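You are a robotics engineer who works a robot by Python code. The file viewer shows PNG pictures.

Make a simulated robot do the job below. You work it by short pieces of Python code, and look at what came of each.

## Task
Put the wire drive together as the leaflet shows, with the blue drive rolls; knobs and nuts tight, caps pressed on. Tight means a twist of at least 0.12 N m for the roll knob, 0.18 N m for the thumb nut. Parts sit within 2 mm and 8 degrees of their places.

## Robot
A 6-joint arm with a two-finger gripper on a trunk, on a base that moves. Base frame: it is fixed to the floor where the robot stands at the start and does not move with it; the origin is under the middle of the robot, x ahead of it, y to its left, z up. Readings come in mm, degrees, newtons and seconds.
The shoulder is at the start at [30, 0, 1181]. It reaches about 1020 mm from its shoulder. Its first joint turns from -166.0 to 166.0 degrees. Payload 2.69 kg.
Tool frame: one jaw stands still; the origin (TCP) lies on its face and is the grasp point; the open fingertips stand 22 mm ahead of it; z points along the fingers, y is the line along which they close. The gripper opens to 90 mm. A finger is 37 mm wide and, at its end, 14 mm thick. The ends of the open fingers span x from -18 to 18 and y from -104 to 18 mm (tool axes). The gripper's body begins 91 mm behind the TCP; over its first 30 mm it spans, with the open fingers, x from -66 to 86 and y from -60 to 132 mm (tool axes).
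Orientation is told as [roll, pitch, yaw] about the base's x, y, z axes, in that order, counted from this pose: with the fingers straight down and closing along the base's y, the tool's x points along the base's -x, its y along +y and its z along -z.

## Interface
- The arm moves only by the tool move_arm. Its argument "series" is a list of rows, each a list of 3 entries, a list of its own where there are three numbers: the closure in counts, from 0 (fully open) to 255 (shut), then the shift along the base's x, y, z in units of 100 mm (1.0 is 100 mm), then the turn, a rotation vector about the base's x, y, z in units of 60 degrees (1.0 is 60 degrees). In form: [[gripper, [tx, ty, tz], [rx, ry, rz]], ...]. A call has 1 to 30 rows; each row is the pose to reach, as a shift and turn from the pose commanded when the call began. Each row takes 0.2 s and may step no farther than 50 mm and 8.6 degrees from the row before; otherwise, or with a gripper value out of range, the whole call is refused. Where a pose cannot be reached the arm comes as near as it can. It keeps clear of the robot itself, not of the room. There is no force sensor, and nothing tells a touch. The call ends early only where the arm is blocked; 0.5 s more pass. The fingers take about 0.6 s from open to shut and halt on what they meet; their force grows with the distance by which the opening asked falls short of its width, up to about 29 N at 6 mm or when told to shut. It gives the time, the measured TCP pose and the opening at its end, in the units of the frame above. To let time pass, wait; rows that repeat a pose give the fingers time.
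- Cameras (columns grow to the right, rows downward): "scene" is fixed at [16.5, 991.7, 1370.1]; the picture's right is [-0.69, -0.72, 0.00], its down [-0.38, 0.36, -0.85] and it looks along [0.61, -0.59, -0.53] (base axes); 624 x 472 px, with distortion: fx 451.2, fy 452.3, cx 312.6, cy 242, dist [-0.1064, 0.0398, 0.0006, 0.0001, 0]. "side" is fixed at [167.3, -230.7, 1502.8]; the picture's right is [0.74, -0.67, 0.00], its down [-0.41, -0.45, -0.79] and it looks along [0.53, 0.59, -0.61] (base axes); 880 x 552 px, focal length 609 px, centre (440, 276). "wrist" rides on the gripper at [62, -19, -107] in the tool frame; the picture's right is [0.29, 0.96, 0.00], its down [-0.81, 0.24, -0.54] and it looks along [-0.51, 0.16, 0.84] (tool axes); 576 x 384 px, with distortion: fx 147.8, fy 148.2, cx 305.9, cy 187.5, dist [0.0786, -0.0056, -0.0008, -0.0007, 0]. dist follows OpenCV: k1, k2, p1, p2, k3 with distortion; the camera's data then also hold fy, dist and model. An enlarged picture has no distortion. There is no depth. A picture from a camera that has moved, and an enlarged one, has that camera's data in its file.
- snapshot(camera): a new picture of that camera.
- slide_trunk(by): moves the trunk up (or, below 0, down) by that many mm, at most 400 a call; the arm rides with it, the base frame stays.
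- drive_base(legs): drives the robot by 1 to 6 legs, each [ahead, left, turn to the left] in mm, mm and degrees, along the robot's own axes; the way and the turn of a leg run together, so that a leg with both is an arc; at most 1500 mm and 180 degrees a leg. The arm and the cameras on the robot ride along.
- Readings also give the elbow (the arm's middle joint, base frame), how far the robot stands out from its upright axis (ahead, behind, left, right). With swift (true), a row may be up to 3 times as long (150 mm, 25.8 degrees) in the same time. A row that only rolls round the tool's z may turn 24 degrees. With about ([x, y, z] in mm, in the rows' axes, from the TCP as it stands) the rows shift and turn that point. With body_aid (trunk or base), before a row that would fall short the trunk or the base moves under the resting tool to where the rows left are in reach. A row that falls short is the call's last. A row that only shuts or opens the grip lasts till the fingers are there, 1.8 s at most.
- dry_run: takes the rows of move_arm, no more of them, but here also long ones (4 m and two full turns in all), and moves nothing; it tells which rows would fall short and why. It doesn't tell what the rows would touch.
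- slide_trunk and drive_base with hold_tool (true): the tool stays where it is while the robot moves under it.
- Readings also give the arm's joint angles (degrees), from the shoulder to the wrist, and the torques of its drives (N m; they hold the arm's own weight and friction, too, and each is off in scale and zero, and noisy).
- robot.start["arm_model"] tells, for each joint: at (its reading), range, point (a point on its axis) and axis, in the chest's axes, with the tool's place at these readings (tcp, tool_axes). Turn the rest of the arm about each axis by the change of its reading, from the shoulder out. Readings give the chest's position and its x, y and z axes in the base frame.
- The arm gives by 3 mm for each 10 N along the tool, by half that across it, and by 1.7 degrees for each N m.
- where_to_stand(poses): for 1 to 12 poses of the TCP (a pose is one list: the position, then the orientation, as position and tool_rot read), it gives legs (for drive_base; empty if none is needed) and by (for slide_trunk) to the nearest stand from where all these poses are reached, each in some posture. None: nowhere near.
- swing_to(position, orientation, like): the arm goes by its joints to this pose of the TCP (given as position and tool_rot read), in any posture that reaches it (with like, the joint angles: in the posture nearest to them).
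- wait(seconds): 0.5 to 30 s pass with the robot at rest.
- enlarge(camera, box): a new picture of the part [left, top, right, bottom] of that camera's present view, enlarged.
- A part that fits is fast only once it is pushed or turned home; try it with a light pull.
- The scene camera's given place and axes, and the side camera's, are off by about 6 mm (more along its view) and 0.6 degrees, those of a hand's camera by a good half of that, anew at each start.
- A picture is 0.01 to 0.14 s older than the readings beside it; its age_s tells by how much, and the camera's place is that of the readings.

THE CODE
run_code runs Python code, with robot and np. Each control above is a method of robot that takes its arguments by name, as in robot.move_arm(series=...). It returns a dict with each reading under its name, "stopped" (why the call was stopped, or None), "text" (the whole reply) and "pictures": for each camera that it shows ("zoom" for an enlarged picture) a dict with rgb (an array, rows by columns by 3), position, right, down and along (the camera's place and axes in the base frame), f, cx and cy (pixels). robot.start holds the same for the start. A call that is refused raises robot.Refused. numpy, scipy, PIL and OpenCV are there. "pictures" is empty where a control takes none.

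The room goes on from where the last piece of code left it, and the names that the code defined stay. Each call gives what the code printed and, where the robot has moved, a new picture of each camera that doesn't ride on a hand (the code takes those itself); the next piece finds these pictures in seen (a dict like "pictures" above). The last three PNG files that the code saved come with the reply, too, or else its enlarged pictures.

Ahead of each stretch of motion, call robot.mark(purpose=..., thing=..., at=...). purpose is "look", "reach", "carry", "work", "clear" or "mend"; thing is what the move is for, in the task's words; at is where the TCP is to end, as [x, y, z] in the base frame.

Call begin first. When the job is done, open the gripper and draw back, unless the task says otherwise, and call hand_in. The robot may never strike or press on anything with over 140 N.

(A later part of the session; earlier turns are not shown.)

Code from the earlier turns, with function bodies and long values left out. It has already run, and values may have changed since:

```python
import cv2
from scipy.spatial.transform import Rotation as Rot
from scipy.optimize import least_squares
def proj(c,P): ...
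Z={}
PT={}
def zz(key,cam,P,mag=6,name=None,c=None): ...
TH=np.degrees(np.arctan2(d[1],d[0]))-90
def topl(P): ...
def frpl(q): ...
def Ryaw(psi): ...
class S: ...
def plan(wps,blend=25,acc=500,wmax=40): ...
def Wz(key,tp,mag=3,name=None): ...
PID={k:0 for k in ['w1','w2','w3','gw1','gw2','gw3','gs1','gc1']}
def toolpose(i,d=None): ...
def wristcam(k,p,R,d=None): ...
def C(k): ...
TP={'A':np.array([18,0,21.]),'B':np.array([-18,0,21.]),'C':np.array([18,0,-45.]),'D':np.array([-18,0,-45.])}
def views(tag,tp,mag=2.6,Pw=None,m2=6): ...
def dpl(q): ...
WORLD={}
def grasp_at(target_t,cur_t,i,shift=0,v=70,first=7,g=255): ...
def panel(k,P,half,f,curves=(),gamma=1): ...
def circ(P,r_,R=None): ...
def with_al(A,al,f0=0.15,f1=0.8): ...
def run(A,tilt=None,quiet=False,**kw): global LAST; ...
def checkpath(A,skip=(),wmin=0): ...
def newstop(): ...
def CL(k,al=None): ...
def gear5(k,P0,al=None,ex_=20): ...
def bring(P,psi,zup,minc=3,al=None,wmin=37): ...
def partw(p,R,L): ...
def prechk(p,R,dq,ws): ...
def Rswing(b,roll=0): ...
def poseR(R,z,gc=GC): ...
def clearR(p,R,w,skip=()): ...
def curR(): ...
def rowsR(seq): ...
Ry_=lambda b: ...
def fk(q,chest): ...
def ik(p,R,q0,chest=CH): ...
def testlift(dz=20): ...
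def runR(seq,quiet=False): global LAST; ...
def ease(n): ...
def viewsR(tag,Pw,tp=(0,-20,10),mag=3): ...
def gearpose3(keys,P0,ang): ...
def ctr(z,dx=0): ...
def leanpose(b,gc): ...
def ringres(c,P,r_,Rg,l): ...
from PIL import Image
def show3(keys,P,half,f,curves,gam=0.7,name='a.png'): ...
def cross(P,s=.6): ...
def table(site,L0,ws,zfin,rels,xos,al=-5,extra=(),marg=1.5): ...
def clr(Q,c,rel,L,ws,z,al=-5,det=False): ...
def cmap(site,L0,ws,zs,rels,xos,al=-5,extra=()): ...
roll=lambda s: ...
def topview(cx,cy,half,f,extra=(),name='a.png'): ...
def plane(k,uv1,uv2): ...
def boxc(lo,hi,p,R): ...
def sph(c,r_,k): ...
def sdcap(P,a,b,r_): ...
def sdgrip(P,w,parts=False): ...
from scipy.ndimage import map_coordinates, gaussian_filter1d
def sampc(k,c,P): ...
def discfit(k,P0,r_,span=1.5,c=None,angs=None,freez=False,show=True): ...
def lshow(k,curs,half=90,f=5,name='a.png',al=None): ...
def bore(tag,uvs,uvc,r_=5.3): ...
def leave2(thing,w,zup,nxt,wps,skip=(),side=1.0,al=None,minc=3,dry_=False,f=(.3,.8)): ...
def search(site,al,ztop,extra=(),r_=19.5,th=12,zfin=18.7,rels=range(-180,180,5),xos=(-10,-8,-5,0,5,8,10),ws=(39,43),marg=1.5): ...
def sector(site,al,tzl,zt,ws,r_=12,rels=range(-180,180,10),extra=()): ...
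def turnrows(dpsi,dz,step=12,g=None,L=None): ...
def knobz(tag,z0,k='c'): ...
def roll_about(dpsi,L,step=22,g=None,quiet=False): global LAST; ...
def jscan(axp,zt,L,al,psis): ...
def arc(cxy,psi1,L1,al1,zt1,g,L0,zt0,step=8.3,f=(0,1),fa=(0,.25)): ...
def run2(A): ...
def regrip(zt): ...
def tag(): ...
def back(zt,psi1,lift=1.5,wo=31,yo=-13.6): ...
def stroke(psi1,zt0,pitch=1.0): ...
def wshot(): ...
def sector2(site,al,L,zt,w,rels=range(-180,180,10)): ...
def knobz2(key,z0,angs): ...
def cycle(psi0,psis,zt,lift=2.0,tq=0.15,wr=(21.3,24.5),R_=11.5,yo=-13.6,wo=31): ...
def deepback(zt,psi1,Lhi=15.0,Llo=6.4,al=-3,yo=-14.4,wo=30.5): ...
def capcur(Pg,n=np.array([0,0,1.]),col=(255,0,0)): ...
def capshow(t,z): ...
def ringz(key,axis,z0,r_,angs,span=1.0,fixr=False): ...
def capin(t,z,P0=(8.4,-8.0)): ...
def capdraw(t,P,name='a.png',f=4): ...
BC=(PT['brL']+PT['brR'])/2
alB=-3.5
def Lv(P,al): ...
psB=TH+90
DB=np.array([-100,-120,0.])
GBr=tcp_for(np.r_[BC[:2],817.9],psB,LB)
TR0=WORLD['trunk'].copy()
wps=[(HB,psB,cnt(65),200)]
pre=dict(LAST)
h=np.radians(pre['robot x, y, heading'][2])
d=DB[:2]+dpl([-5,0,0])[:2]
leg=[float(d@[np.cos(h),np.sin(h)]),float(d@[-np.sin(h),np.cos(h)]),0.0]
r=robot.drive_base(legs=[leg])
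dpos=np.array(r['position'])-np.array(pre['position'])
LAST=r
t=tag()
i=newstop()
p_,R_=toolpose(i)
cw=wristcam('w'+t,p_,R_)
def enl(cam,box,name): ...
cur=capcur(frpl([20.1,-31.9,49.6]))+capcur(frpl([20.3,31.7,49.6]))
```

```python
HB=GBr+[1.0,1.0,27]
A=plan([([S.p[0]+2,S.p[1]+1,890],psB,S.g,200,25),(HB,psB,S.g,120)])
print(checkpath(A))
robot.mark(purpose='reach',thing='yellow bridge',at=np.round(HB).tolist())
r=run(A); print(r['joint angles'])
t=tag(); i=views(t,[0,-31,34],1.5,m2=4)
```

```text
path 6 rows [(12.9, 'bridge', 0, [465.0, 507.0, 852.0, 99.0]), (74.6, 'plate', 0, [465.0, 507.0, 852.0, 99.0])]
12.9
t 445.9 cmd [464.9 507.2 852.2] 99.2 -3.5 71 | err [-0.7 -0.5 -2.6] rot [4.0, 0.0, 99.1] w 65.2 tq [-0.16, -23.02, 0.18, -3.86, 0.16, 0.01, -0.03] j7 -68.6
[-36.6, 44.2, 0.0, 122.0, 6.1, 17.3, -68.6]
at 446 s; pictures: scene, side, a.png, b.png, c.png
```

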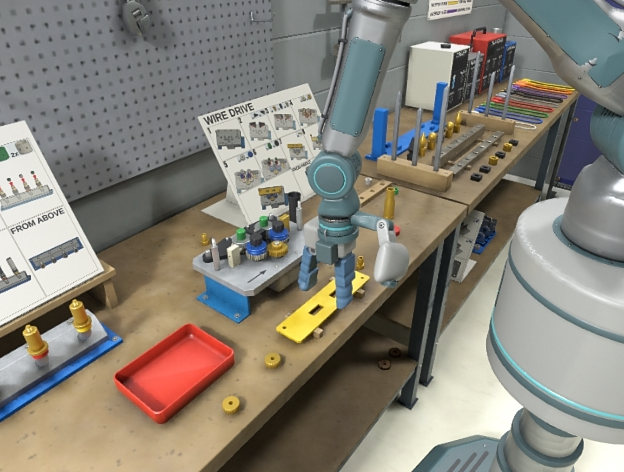

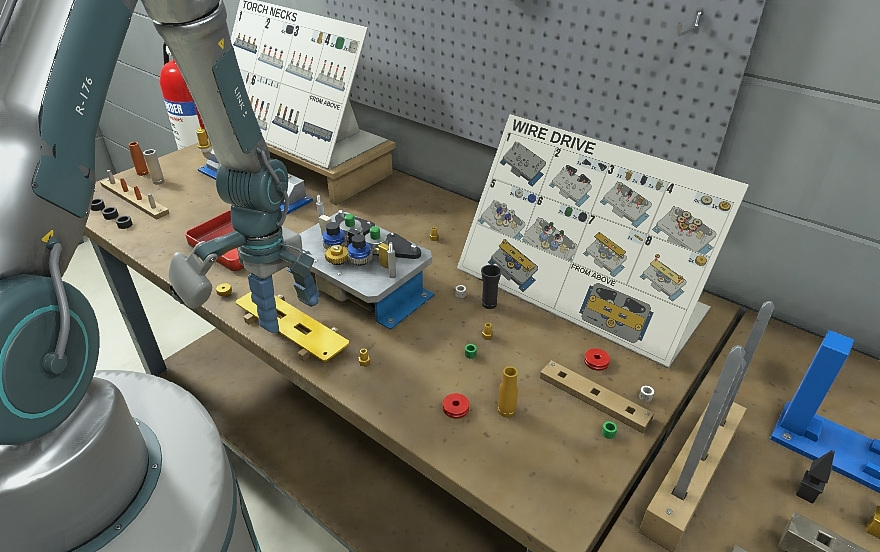

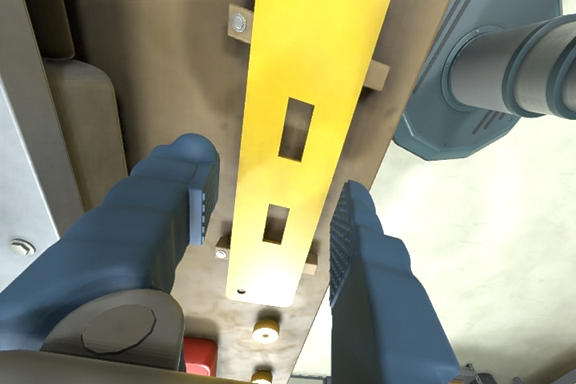

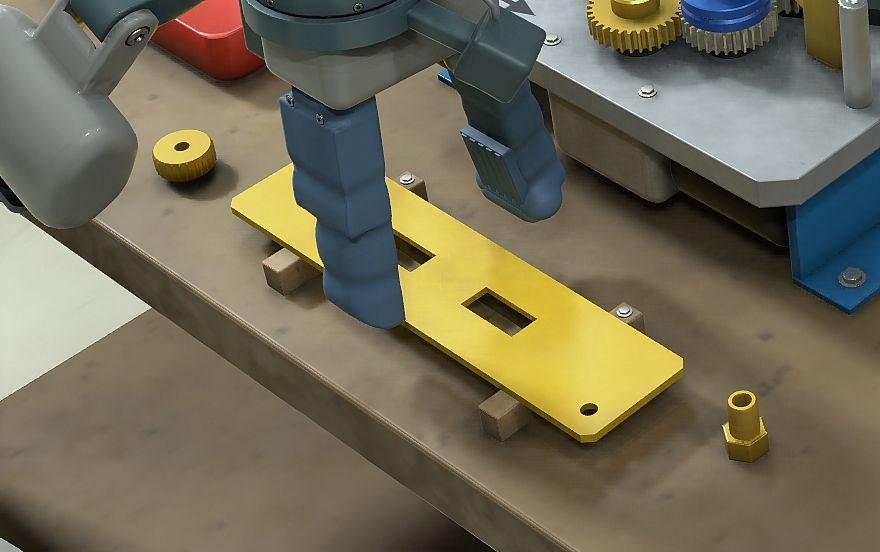

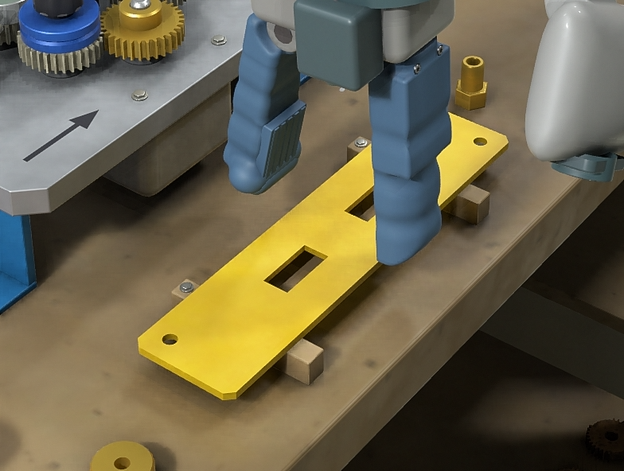

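```python
from scipy.ndimage import map_coordinates
def segs_bridge():
    sg=[]
    def seg(a,b,n):
        a,b=np.array(a,float),np.array(b,float); d=(b-a)/np.linalg.norm(b-a); nn=np.array([d[1],-d[0]])
        for u in np.linspace(.06,.94,n): sg.append(np.r_[a+(b-a)*u,0,nn,0])
    seg((28,-112),(28,112),60); seg((-28,112),(-28,-112),60); seg((24,116),(-24,116),12); seg((-24,-116),(24,-116),12)
    for s in (1,-1):
        y0,y1=sorted((16*s,48*s)); seg((7,y1),(7,y0),10); seg((-7,y0),(-7,y1),10); seg((7,y0),(-7,y0),6); seg((-7,y1),(7,y1),6)
        for a in np.radians(np.arange(0,360,20)): sg.append(np.r_[16*s+HR*np.cos(a),104*s+HR*np.sin(a),0,-np.cos(a),-np.sin(a),0])
    return np.array(sg)
HR=4.0; SB=segs_bridge()
def brpose(x,R0): return x[:3],Rot.from_rotvec(np.radians(x[3:6])).as_matrix()@R0
def brfit(cams,P0,R0,sig=(3,3,3,.3,.3,2),span=(5,3,2),show=True):
    """cams: list of (key,camera); edges of the top face that are silhouettes against something not yellow"""
    x=np.r_[P0,0,0,0.]; x0=x.copy()
    for sp in span:
        obs=[]
        for k,c in cams:
            im=Z[k]['rgb'].astype(float); Y=np.minimum(im[...,0],im[...,1]*1.25)-im[...,2]*.6
            P,R=brpose(x,R0); W=P+SB[:,:3]@R.T; N=SB[:,3:]@R.T
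            away=((np.array(c['position'])-W)*N).sum(1)<0.5
            u0=proj(c,W); u1=proj(c,W+SB[:,[4,3,5]]*[-1,1,0]@R.T); tg=u1-u0; tg/=np.linalg.norm(tg,axis=1)[:,None]; n=np.c_[tg[:,1],-tg[:,0]]
            n*=np.sign(((proj(c,W+N)-u0)*n).sum(1))[:,None]; s=np.arange(-sp-3,sp+3.01,.1)
            for j in np.where(away)[0]:
                q=u0[j]+s[:,None]*n[j]
                if q.min()<1 or q[:,0].max()>im.shape[1]-2 or q[:,1].max()>im.shape[0]-2: continue
                I=map_coordinates(Y,[q[:,1],q[:,0]],order=1); g=-gaussian_filter1d(I,6,order=1)*10; g[:30]=0; g[-30:]=0; m=g.argmax()
                if g[m]>12 and 30<m<len(s)-31 and I[max(m-20,0)]>90: obs.append((c,j,q[m],n[j]))
        cs_=[c for k,c in cams]; grp=[[o for o in obs if o[0] is c] for c in cs_]
        def f(x):
            P,R=brpose(x,R0); out=[(x-x0)/sig*.3]
            for c,g in zip(cs_,grp):
                if g: out.append(((proj(c,P+SB[[o[1] for o in g],:3]@R.T)-np.array([o[2] for o in g]))*np.array([o[3] for o in g])).sum(1))
            return np.concatenate(out)
        s_=least_squares(f,x,loss='cauchy',f_scale=.4); x=s_.x
    if show: print('bridge',x.round(2),'n',[len(g) for g in grp],'mad',np.median(np.abs(s_.fun[6:])).round(2))
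    return brpose(x,R0)+(x,)
def brdraw(k,c,P,R,name,f=2):
    a=Z[k]['rgb']; a=np.array(Image.fromarray(a).resize((a.shape[1]*f,a.shape[0]*f),Image.BICUBIC))
    for q in proj(c,P+SB[:,:3]@R.T):
        if np.abs(q).max()<3000: cv2.circle(a,tuple(int(v) for v in ((q+.5)*f-.5)*16),20,(255,0,0),-1,cv2.LINE_AA,4)
    Image.fromarray(a).save(name)
Rz=lambda a: Rot.from_euler('z',a,degrees=True).as_matrix()
Pw,Rw,xw=brfit([('s'+t,C('s'+t)),('c'+t,C('c'+t))],np.r_[BC[:2],817.9],Rz(TH))
RL0=Ryaw(S.psi).T@Rz(TH); print(RL0.round(2))
Wz('wb'+t,[10,-31,32],2.2,'a.png'); PID['wb'+t]=i
Pl,Rl,xl=brfit([('w'+t,CL('w'+t)),('wb'+t,CL('wb'+t))],[0,-31,32],RL0,sig=(3,3,3,1,1,2))
brdraw('w'+t,CL('w'+t),Pl,Rl,'a.png'); brdraw('s'+t,C('s'+t),Pw,Rw,'b.png')
print('by the readings',(Pw-np.array(LAST['position']))@Ryaw(S.psi))
```

```text
bridge [ 4.9499e+02  5.1116e+02  8.1827e+02 -1.0000e-01  8.0000e-02 -2.3000e-01] n [94, 100] mad 0.3
[[-0. -1.  0.]
 [-1.  0.  0.]
 [ 0.  0. -1.]]
bridge [ -0.51 -32.38  32.47   2.52  -0.42   0.19] n [141, 133] mad 0.14
by the readings [  0.51460235 -31.10971002  31.33175579]
at 446 s; pictures: a.png, b.png
```

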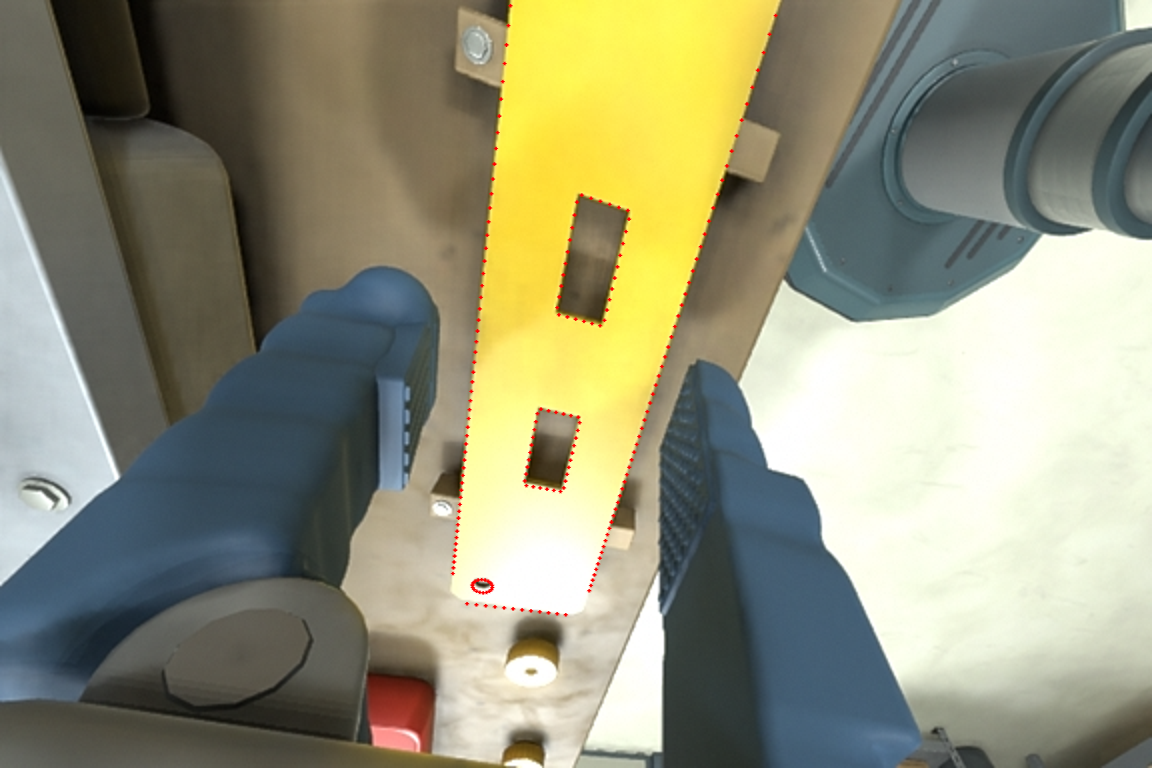

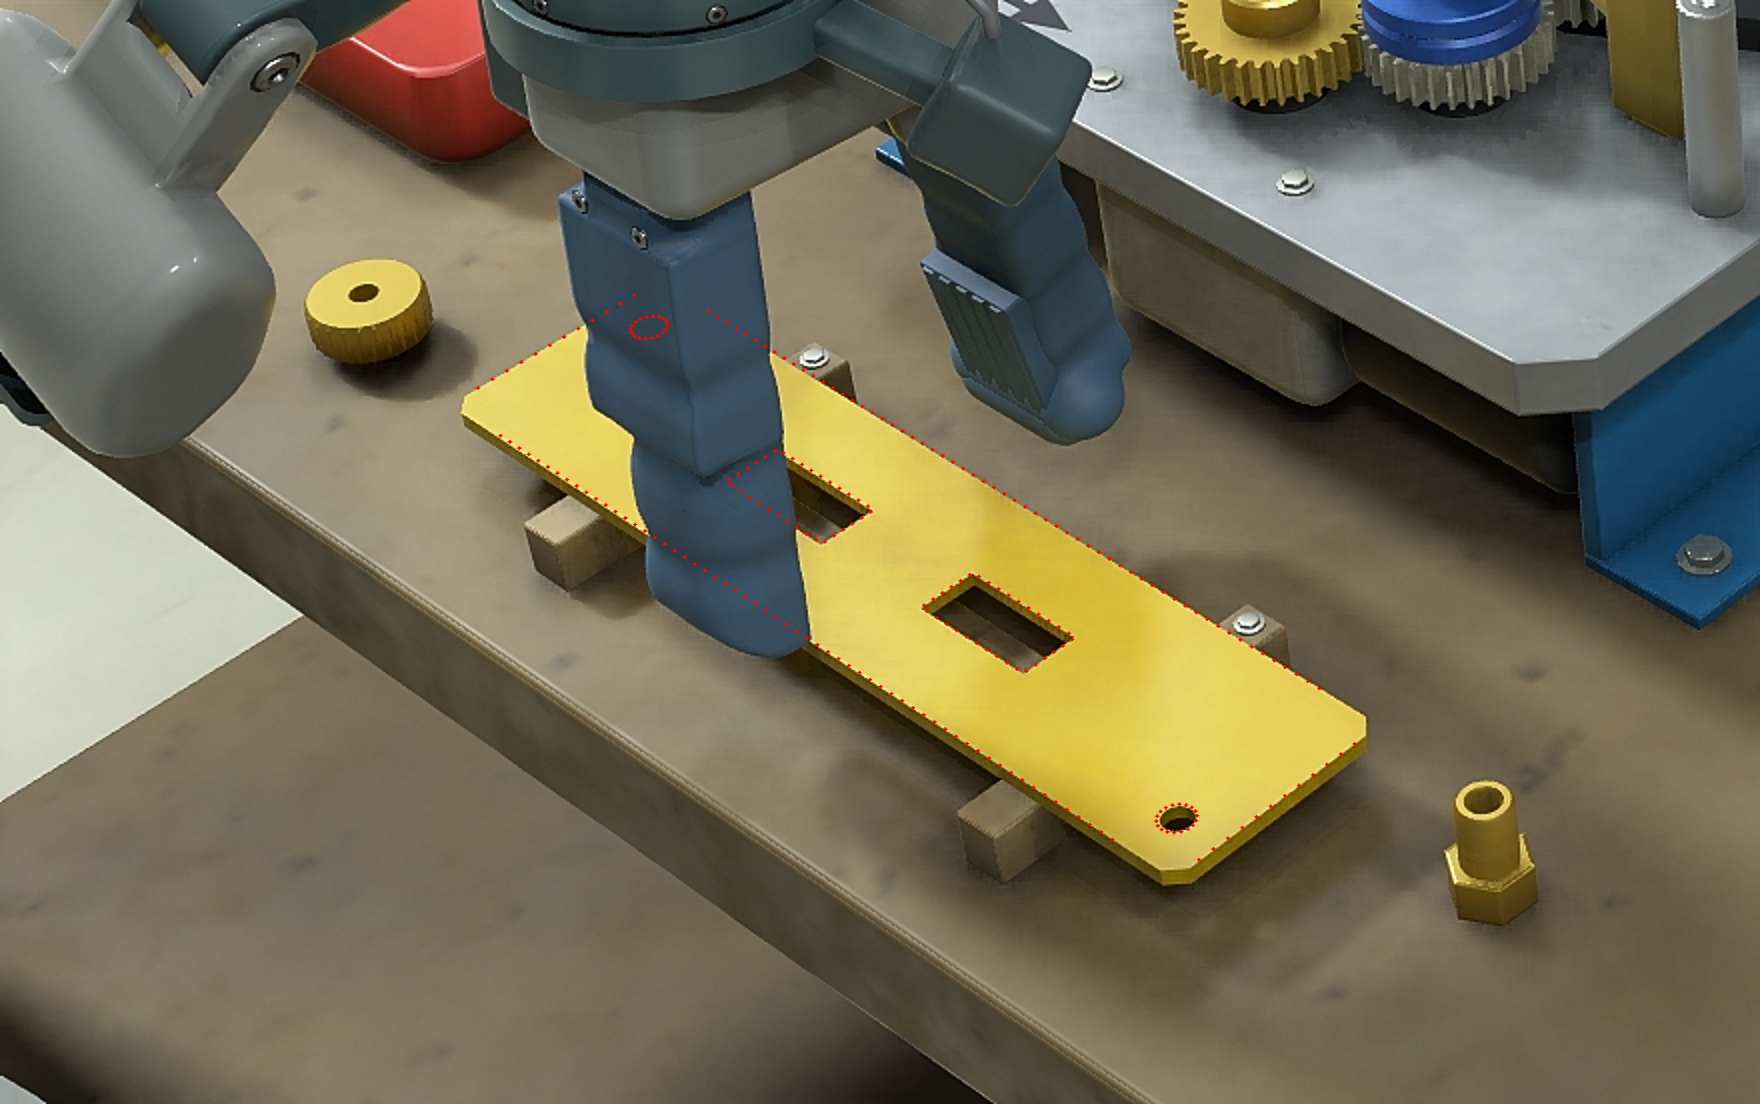

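```python
A=grasp_at([0,-31.5,7.0],[0,-31.6,31.8],i,shift=3.7,v=70,first=7)
robot.mark(purpose='reach',thing='yellow bridge',at=np.round(A[-1,:3]).tolist())
r=run(A)
t=tag(); i=views(t,[0,-28,7],1.5,m2=4)
Pw,Rw,xw=brfit([('s'+t,C('s'+t)),('c'+t,C('c'+t))],np.r_[BC[:2],817.9],Rz(TH))
Wz('wb'+t,[10,-28,7],2.2,'a.png'); PID['wb'+t]=i
Pl,Rl,xl=brfit([('w'+t,CL('w'+t)),('wb'+t,CL('wb'+t))],[0,-28,7.5],RL0,sig=(3,3,3,1,1,2))
brdraw('w'+t,CL('w'+t),Pl,Rl,'a.png')
print('by the readings',(Pw-np.array(LAST['position']))@Ryaw(S.psi))
```

```text
t 448.3 cmd [468.6 507.8 827.4] 99.2 -3.5 255 | err [-1.9 -0.1  0. ] rot [4.0, 0.0, 99.2] w 54.9 tq [0.0, -22.92, 0.17, -4.33, -0.17, -0.1, 0.13] j7 -69.8
bridge [ 4.9343e+02  5.1077e+02  8.1883e+02  1.0000e-01 -1.0400e+00 -1.5000e-01] n [90, 94] mad 0.21
bridge [  0.52 -27.83   7.88   2.74  -0.21   0.16] n [137, 137] mad 0.1
by the readings [  1.2363867  -26.88129841   8.57492994]
at 448 s; pictures: scene, side, b.png, c.png, a.png
```

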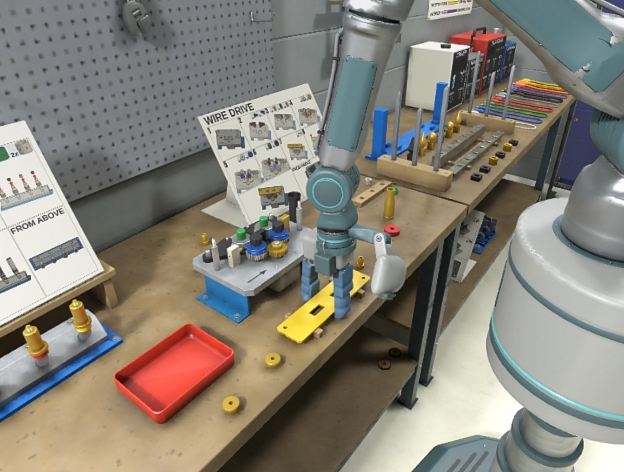

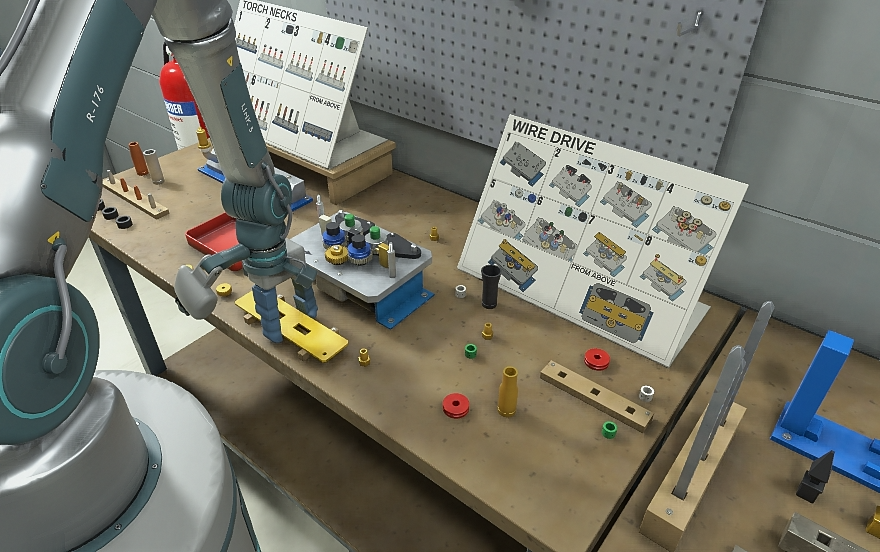

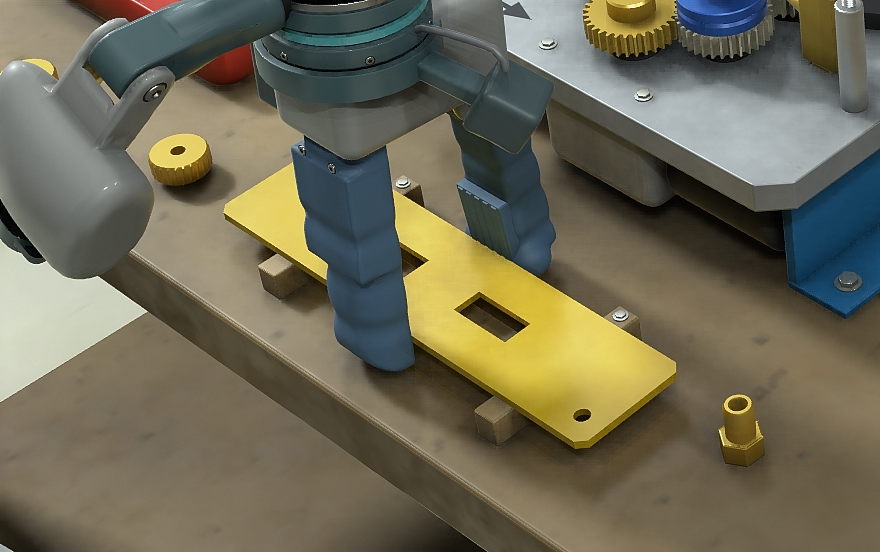

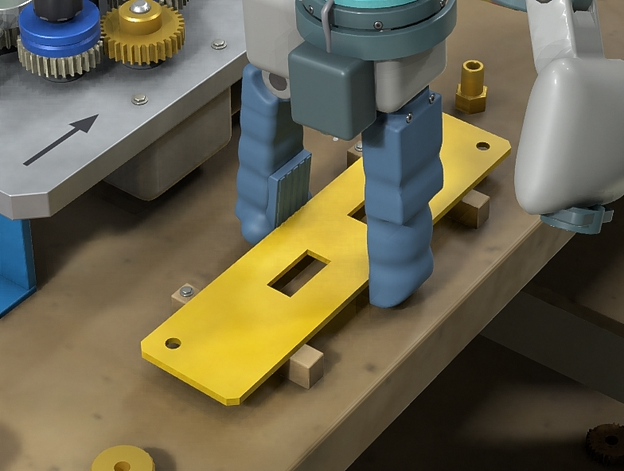

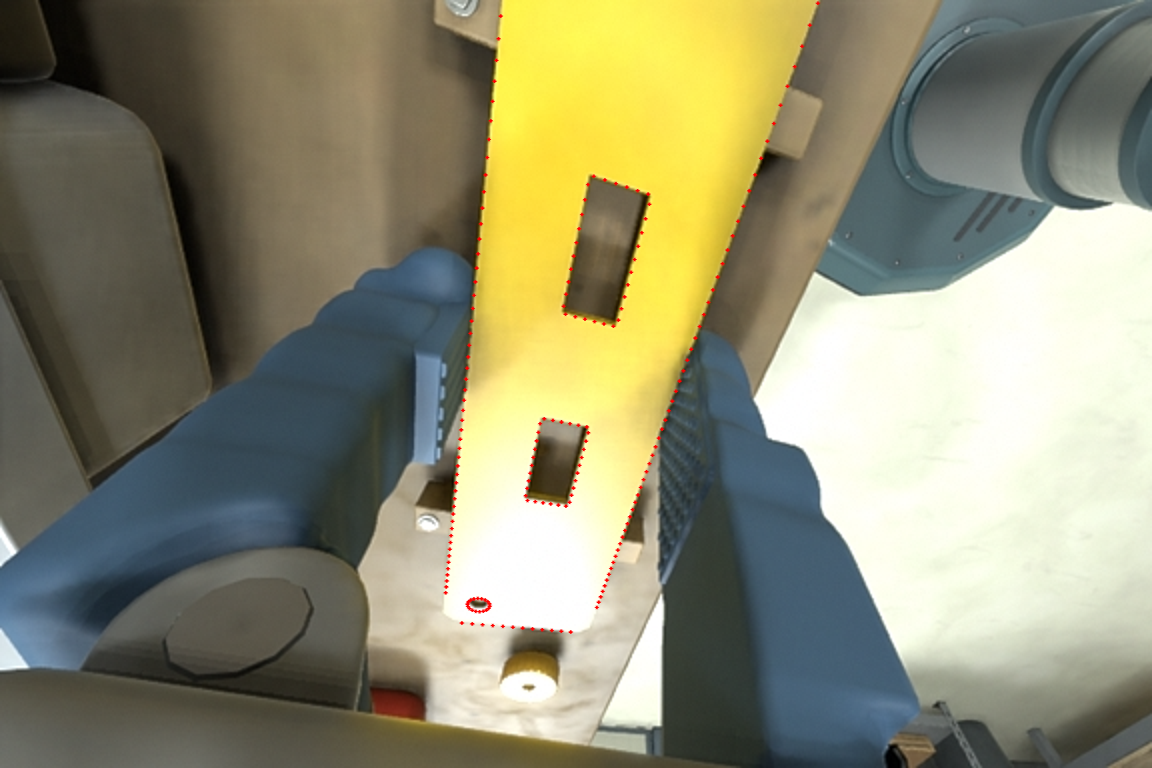

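```python
robot.mark(purpose='carry',thing='yellow bridge',at=np.round(S.p+[0,0,16]).tolist())
testlift(16)
t=tag(); i=views(t,[0,-28,7],1.5,m2=4)
Pw,Rw,xw=brfit([('s'+t,C('s'+t)),('c'+t,C('c'+t))],np.r_[Pw[:2],Pw[2]+15],Rz(TH),sig=(3,3,3,2,2,2))
Wz('wb'+t,[10,-28,7],2.2,'a.png'); PID['wb'+t]=i
Pl,Rl,xl=brfit([('w'+t,CL('w'+t)),('wb'+t,CL('wb'+t))],Pl,RL0,sig=(3,3,3,2,2,2))
print('by the readings',(Pw-np.array(LAST['position']))@Ryaw(S.psi))
```

```text
t 449.0 cmd [468.6 507.8 843.4] 99.2 -3.5 255 | err [-1.9 -2.1 -0.8] rot [4.0, 0.0, 99.1] w 54.9 tq [-0.37, -23.57, 0.12, -4.31, -0.03, 0.15, 0.03] j7 -68.9
bridge [ 4.9306e+02  5.1029e+02  8.3450e+02  1.1000e-01 -1.3300e+00 -1.5000e-01] n [90, 95] mad 0.21
bridge [  0.45 -27.82   7.64   3.5   -0.25   0.19] n [132, 109] mad 0.2
by the readings [ -0.31820695 -26.75614666   8.09569532]
at 449 s; pictures: scene, side, b.png, c.png, a.png
```

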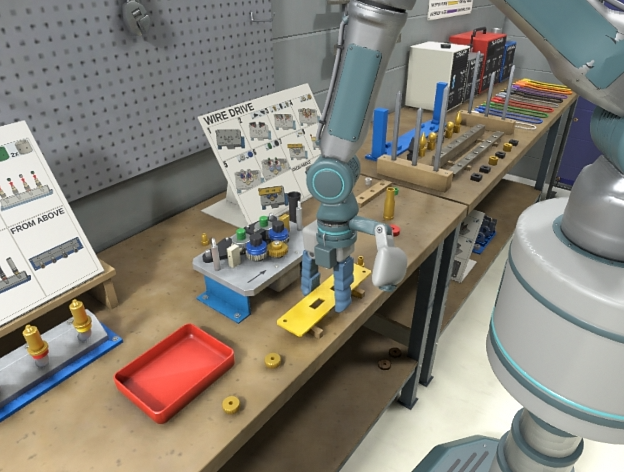

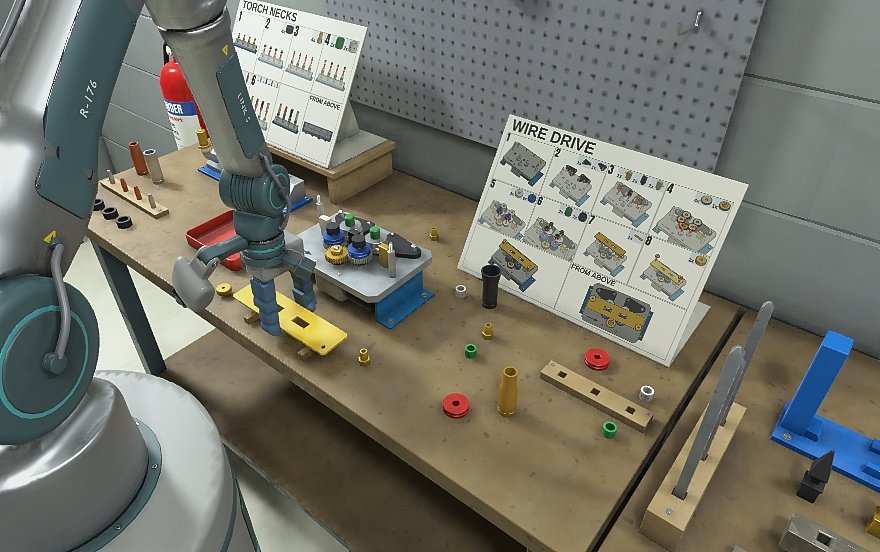

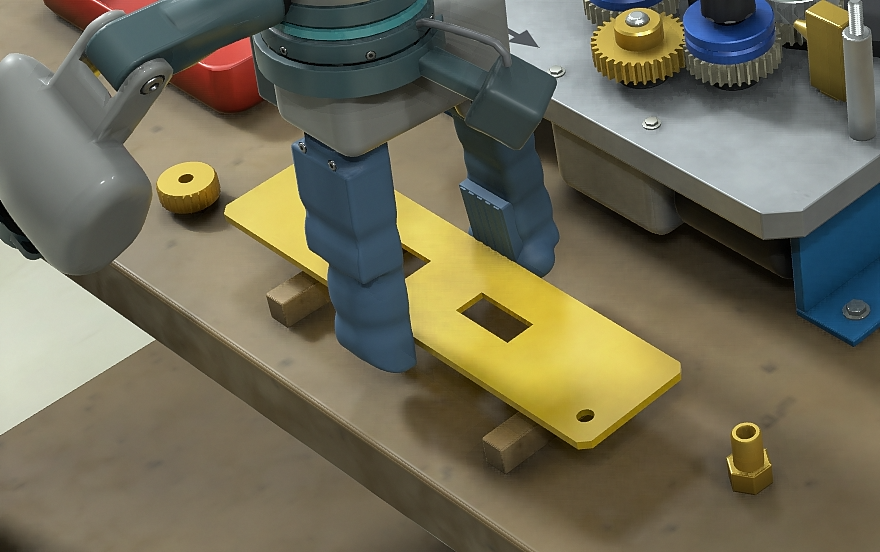

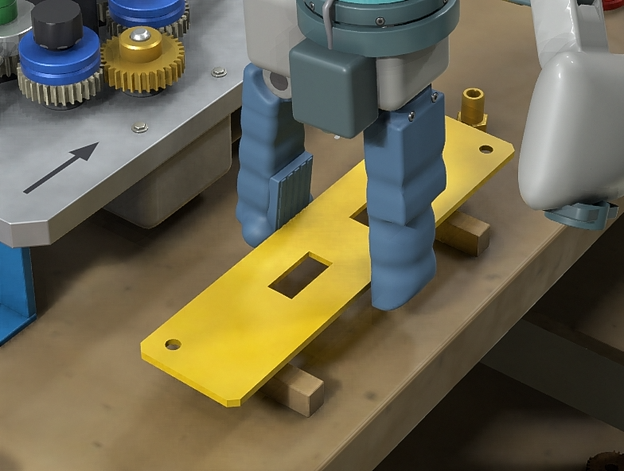

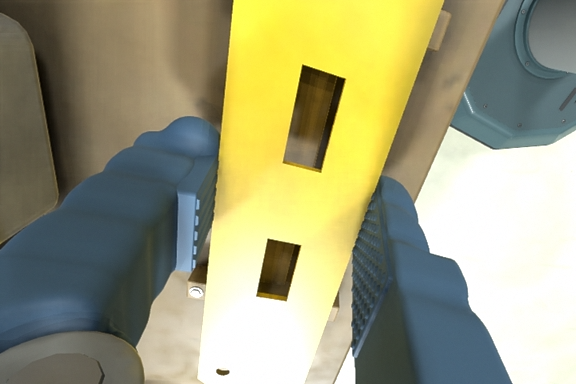

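```python
from scipy.spatial import cKDTree
WORLD.pop('bridge',None)
off=Pw-S.p; HP=frpl([0,0,75.3])-off+[0,0,0.6]; print(HP)
A=plan([([S.p[0],S.p[1],925],psB,255,180,35),([S.p[0]+75,S.p[1]+12,976],psB,255,200,45),([HP[0],HP[1],974],psB+.1,255,180,9),(HP,psB+.1,255,50)],acc=400)
A=with_al(A,-4.6,.2,.8); print(checkpath(A,wmin=56))
KT=cKDTree(np.vstack([v for k,v in WORLD.items() if k not in('wall','trunk')]))
gx,gy=np.meshgrid(np.linspace(-28,28,15),np.linspace(-116,116,59)); BP=np.c_[gx.ravel(),gy.ravel(),np.full(gx.size,-4.)]@Rz(TH).T
print([(a[:3].round().tolist(),round(KT.query(BP+a[:3]+off)[0].min(),1)) for a in A])
robot.mark(purpose='carry',thing='yellow bridge',at=np.round(HP).tolist())
r=run(A)
t=tag(); i=views(t,[0,-28,7],1.5,m2=4)
Pw,Rw,xw=brfit([('s'+t,C('s'+t)),('c'+t,C('c'+t))],frpl([0,0,75.3]),Rz(TH),sig=(3,3,3,2,2,2),span=(9,5,3,2)); print(topl(Pw))
brdraw('s'+t,C('s'+t),Pw,Rw,'b.png'); brdraw('c'+t,C('c'+t),Pw,Rw,'c.png')
```

```text
[631.39277227 534.66391186 959.83783186]
path 10 rows [(13.5, 'on_kL', 0, [631.0, 535.0, 960.0, 99.0]), (68.1, 'plate', 0, [469.0, 508.0, 847.0, 99.0])]
13.5
[([469.0, 508.0, 851.0], np.float64(30.4)), ([469.0, 508.0, 872.0], np.float64(42.7)), ([470.0, 508.0, 906.0], np.float64(51.5)), ([488.0, 511.0, 937.0], np.float64(57.6)), ([518.0, 516.0, 958.0], np.float64(53.3)), ([552.0, 521.0, 971.0], np.float64(37.2)), ([586.0, 527.0, 975.0], np.float64(19.6)), ([617.0, 532.0, 974.0], np.float64(18.9)), ([631.0, 535.0, 966.0], np.float64(10.9)), ([631.0, 535.0, 960.0], np.float64(4.5))]
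t 451.4 cmd [631.4 534.7 959.8] 99.3 -4.6 255 | err [ 0.   0.2 -0.7] rot [5.1, -0.1, 99.2] w 54.9 tq [-0.29, -28.4, 0.21, -9.01, 0.02, 0.06, 0.0] j7 -72.0
bridge [ 6.5754e+02  5.3799e+02  9.5113e+02  1.2000e-01 -7.0000e-01 -3.2000e-01] n [90, 86] mad 0.3
[ 1.8464601   0.57368155 76.08566422]
at 451 s; pictures: scene, side, a.png, b.png, c.png
```

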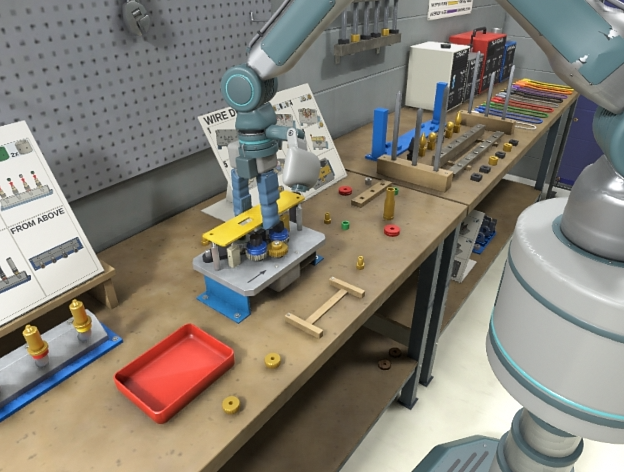

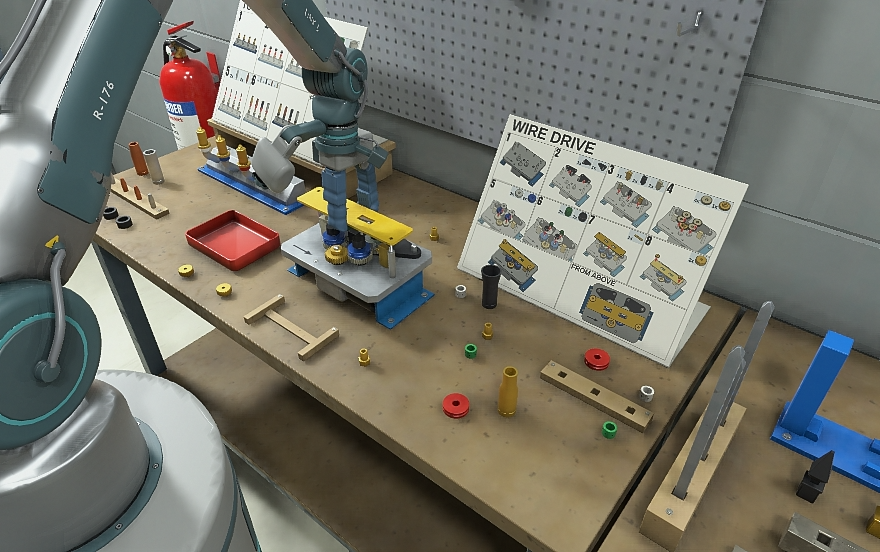

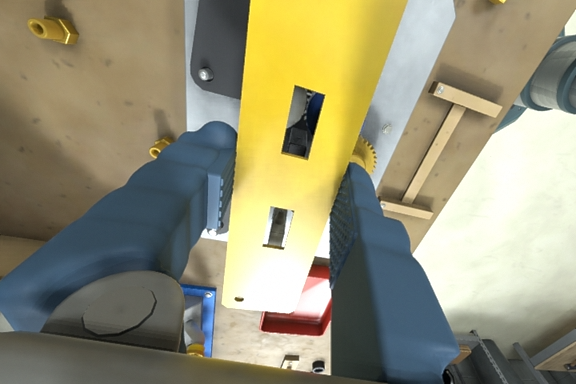

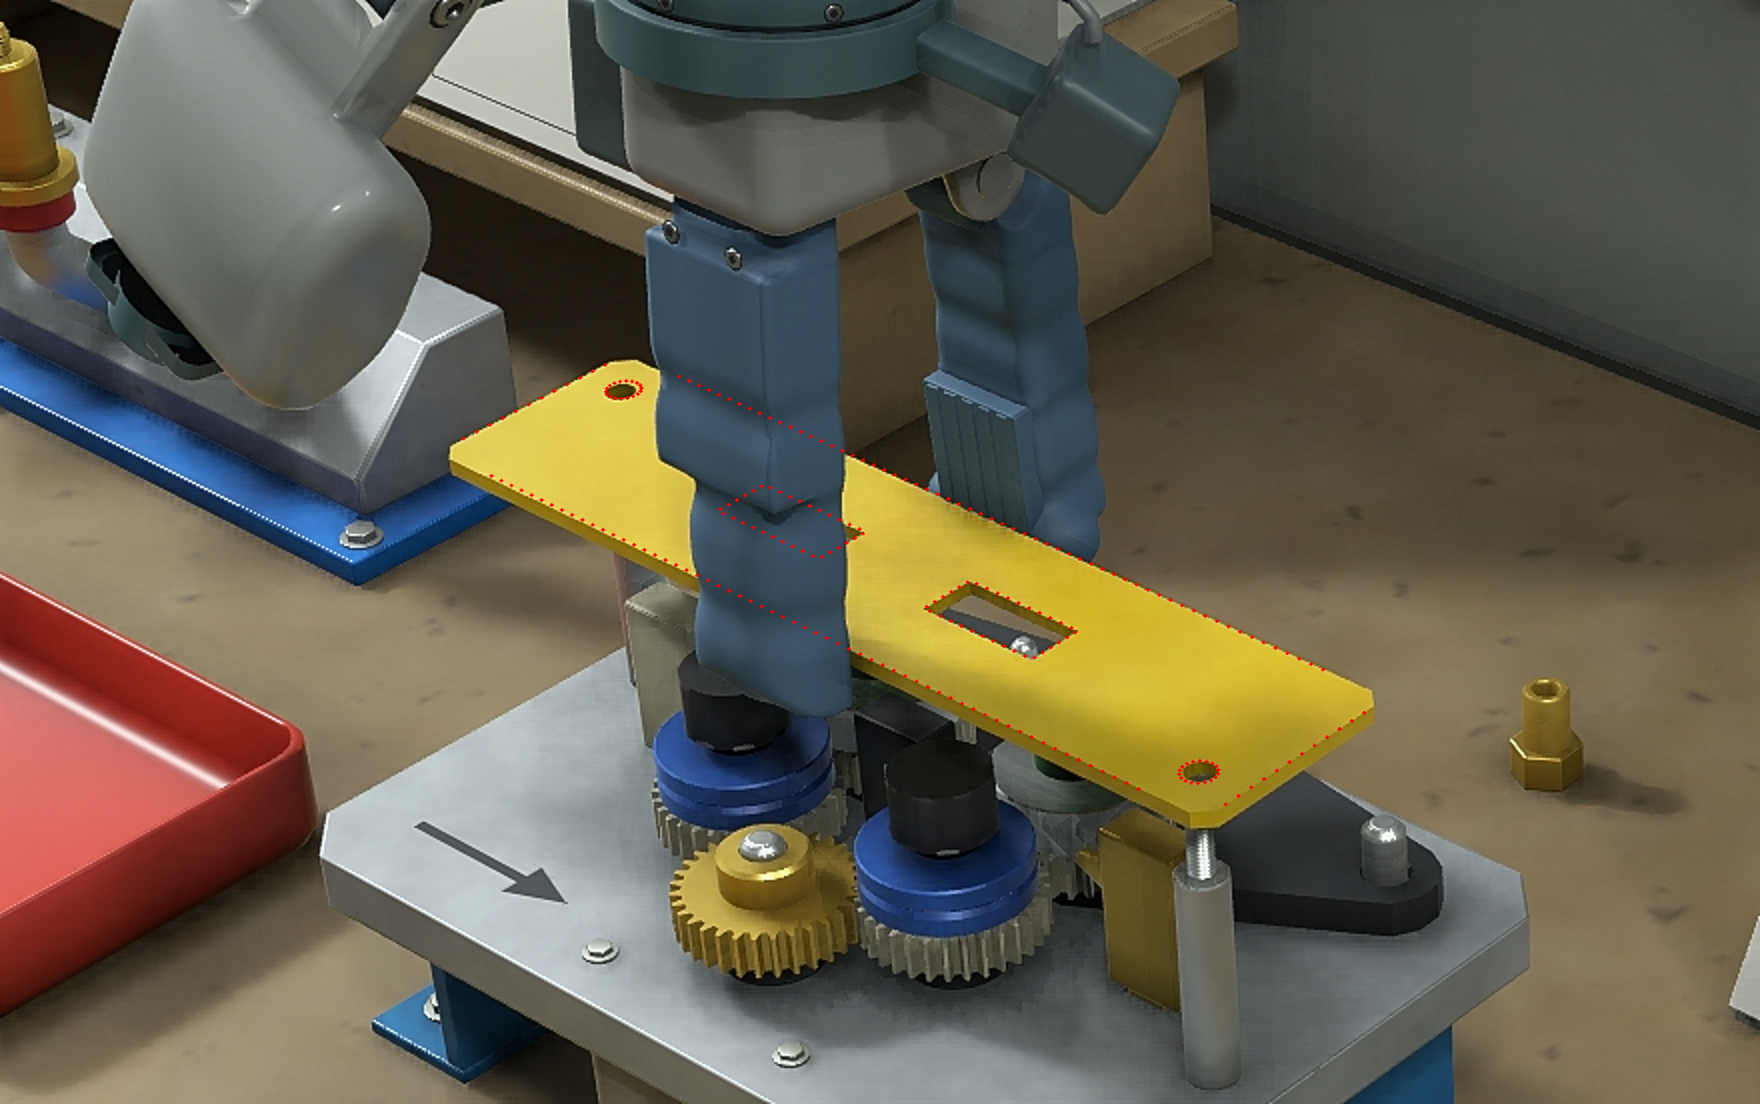

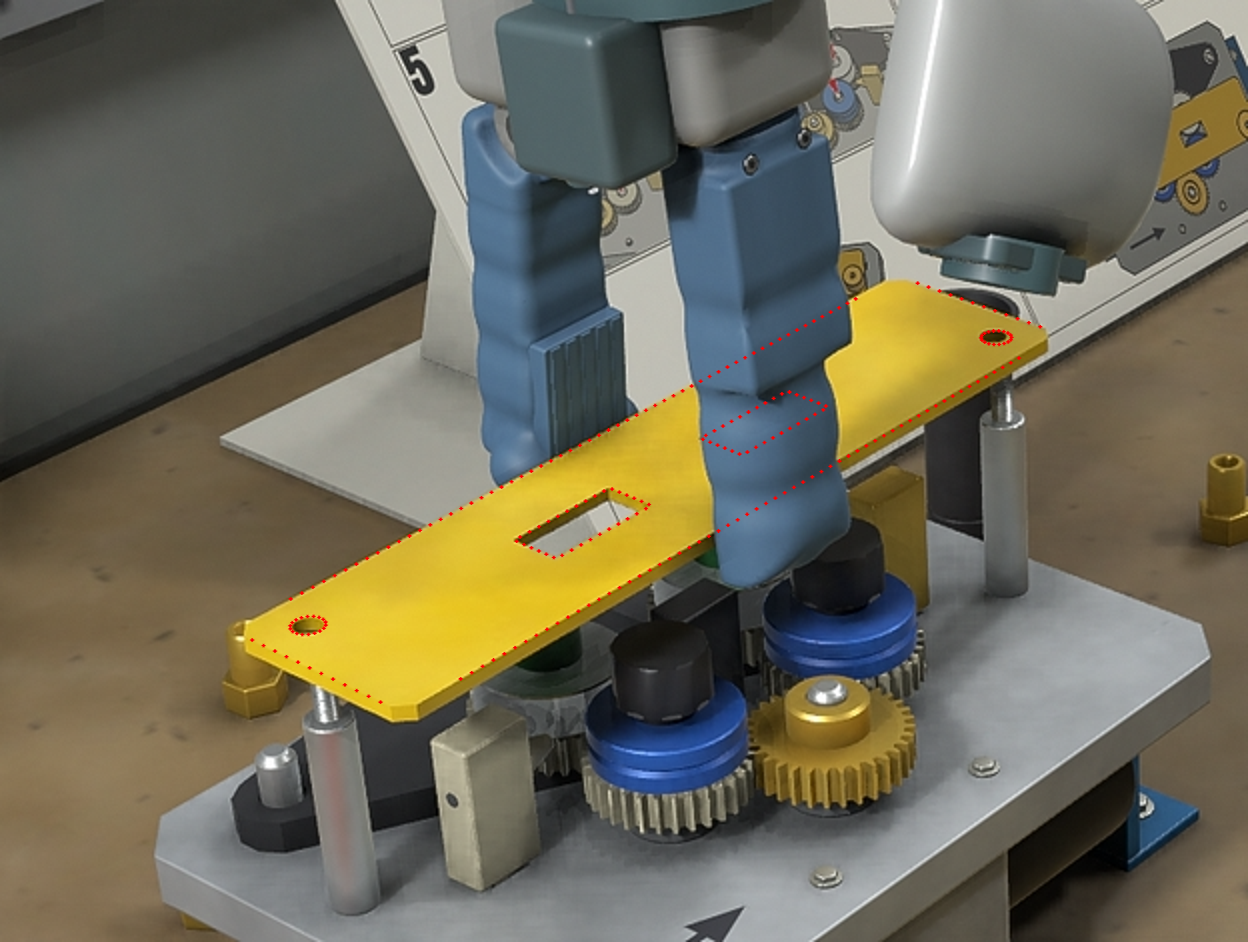

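```python
def holes(tg,P,R):
    out=[]
    for s,nm in ((1,'L'),(-1,'R')):
        H0=P+R@[16*s,104*s,0]; k=tg+nm
        zz('s'+k,'side',H0,6,'a.png'); zz('c'+k,'scene',H0,6,'a.png')
        out.append(bore(k,proj(C('s'+k),H0)[0],proj(C('c'+k),H0)[0],3.7))
    return out
HL,HRr=holes(t,Pw,Rw)
E=np.eye(3)
def post(c): return [(circ(frpl([*c,67.5]),2,E),(255,0,0)),(circ(frpl([*c,66.5]),3,E),(255,0,0)),(circ(frpl([*c,52]),3,E),(255,0,0)),(circ(frpl([*c,52]),6,E),(0,255,255))]
ims=[]
for c in [(15.9,104.1),(-15.8,-103.8)]:
    for k in ('sAs','cAs'): ims.append(panel(k,frpl([*c,60]),38,5,post(c),.8))
Image.fromarray(np.hstack(ims)).save('a.png')
ims=[]
for H,nm,c in ((HL,'L',(15.9,104.1)),(HRr,'R',(-15.8,-103.8))):
    for k in 'sc': ims.append(panel(k+t+nm,H-[0,0,8],48,4,[(circ(H,3.7,E),(255,0,0))]+post(c)[2:],.8))
Image.fromarray(np.hstack(ims)).save('b.png')
```

```text
bore [ 18.42 104.48  76.3 ] [ 17.85 104.73  76.1 ] [0.21 0.21]
bore [ -14.72 -103.34   75.87] [ -14.07 -103.3    75.76] [0.25 0.25]
at 451 s; pictures: a.png, b.png
```

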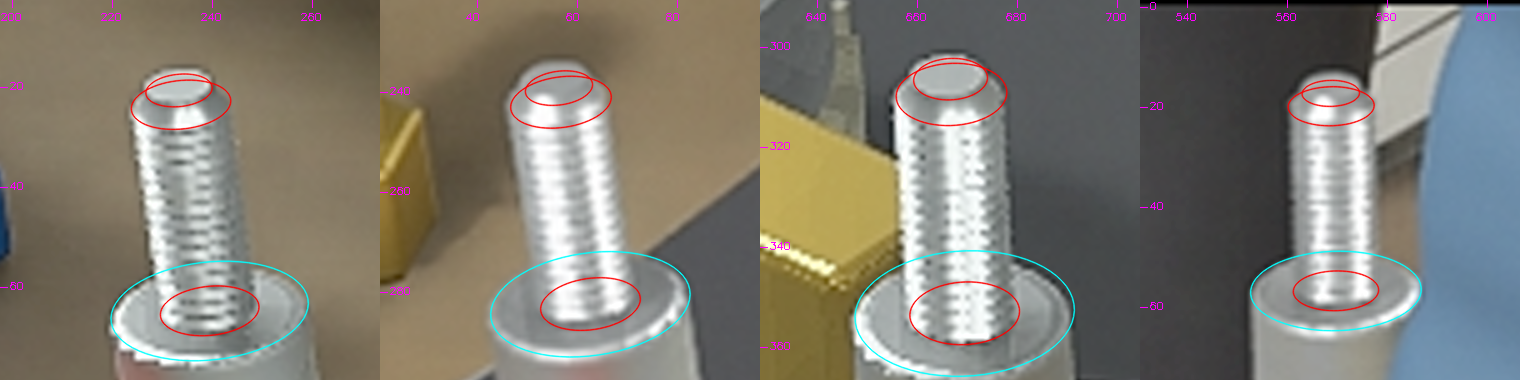

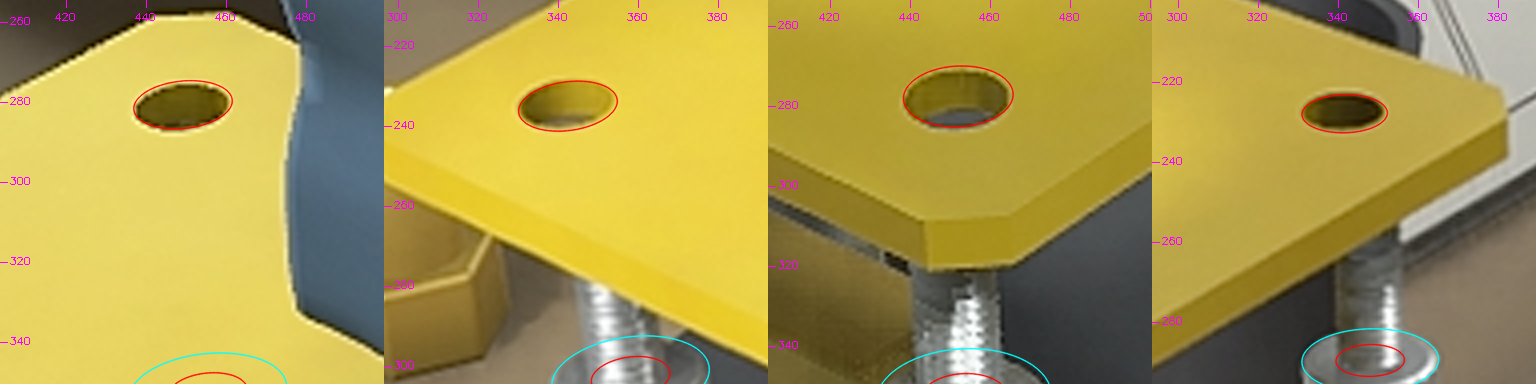

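```python
G=S.p+dpl([-1.7,-0.55,-2.6])
robot.mark(purpose='carry',thing='yellow bridge',at=np.round(G).tolist())
r=run([np.r_[G,S.psi,255]])
t=tag(); i=newstop()
Pw=(HL+HRr)/2+dpl([-1.7,-0.55,-2.6])
def holes(tg,P,R,show=True):
    out=[];ims=[]
    for s,nm in ((1,'L'),(-1,'R')):
        H0=P+R@[16*s,104*s,0]; k=tg+nm
        zz('s'+k,'side',H0,6,'a.png'); zz('c'+k,'scene',H0,6,'a.png')
        H=bore(k,proj(C('s'+k),H0)[0],proj(C('c'+k),H0)[0],3.5); H=bore(k,proj(C('s'+k),H)[0],proj(C('c'+k),H)[0],3.5); out.append(H)
        c=(16,104.1) if s>0 else (-15.85,-103.8)
        for kk in 'sc': ims.append(panel(kk+k,H-[0,0,6],48,4,[(circ(H,3.5,E),(255,0,0))]+post(c)[3:],.8))
    Image.fromarray(np.hstack(ims)).save('a.png'); return out
HL,HRr=holes(t,Pw,Rz(TH))
```

```text
t 452.1 cmd [629.8 533.8 957.2] 99.3 -4.6 255 | err [-1.5 -0.6 -0.3] rot [5.1, -0.1, 99.2] w 54.9 tq [-0.48, -28.45, 0.27, -9.25, 0.1, 0.19, -0.01] j7 -71.9
bore [ 16.19 104.17  73.33] [ 15.59 103.88  72.6 ] [0.23 0.23]
bore [ 15.59 103.88  72.6 ] [ 14.88 104.13  72.5 ] [0.15 0.15]
bore [ -15.81 -103.83   73.33] [ -16.34 -103.81   72.92] [0.11 0.11]
bore [ -16.34 -103.81   72.92] [ -16.89 -103.74   72.48] [0.1 0.1]
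at 452 s; pictures: scene, side, a.png
```

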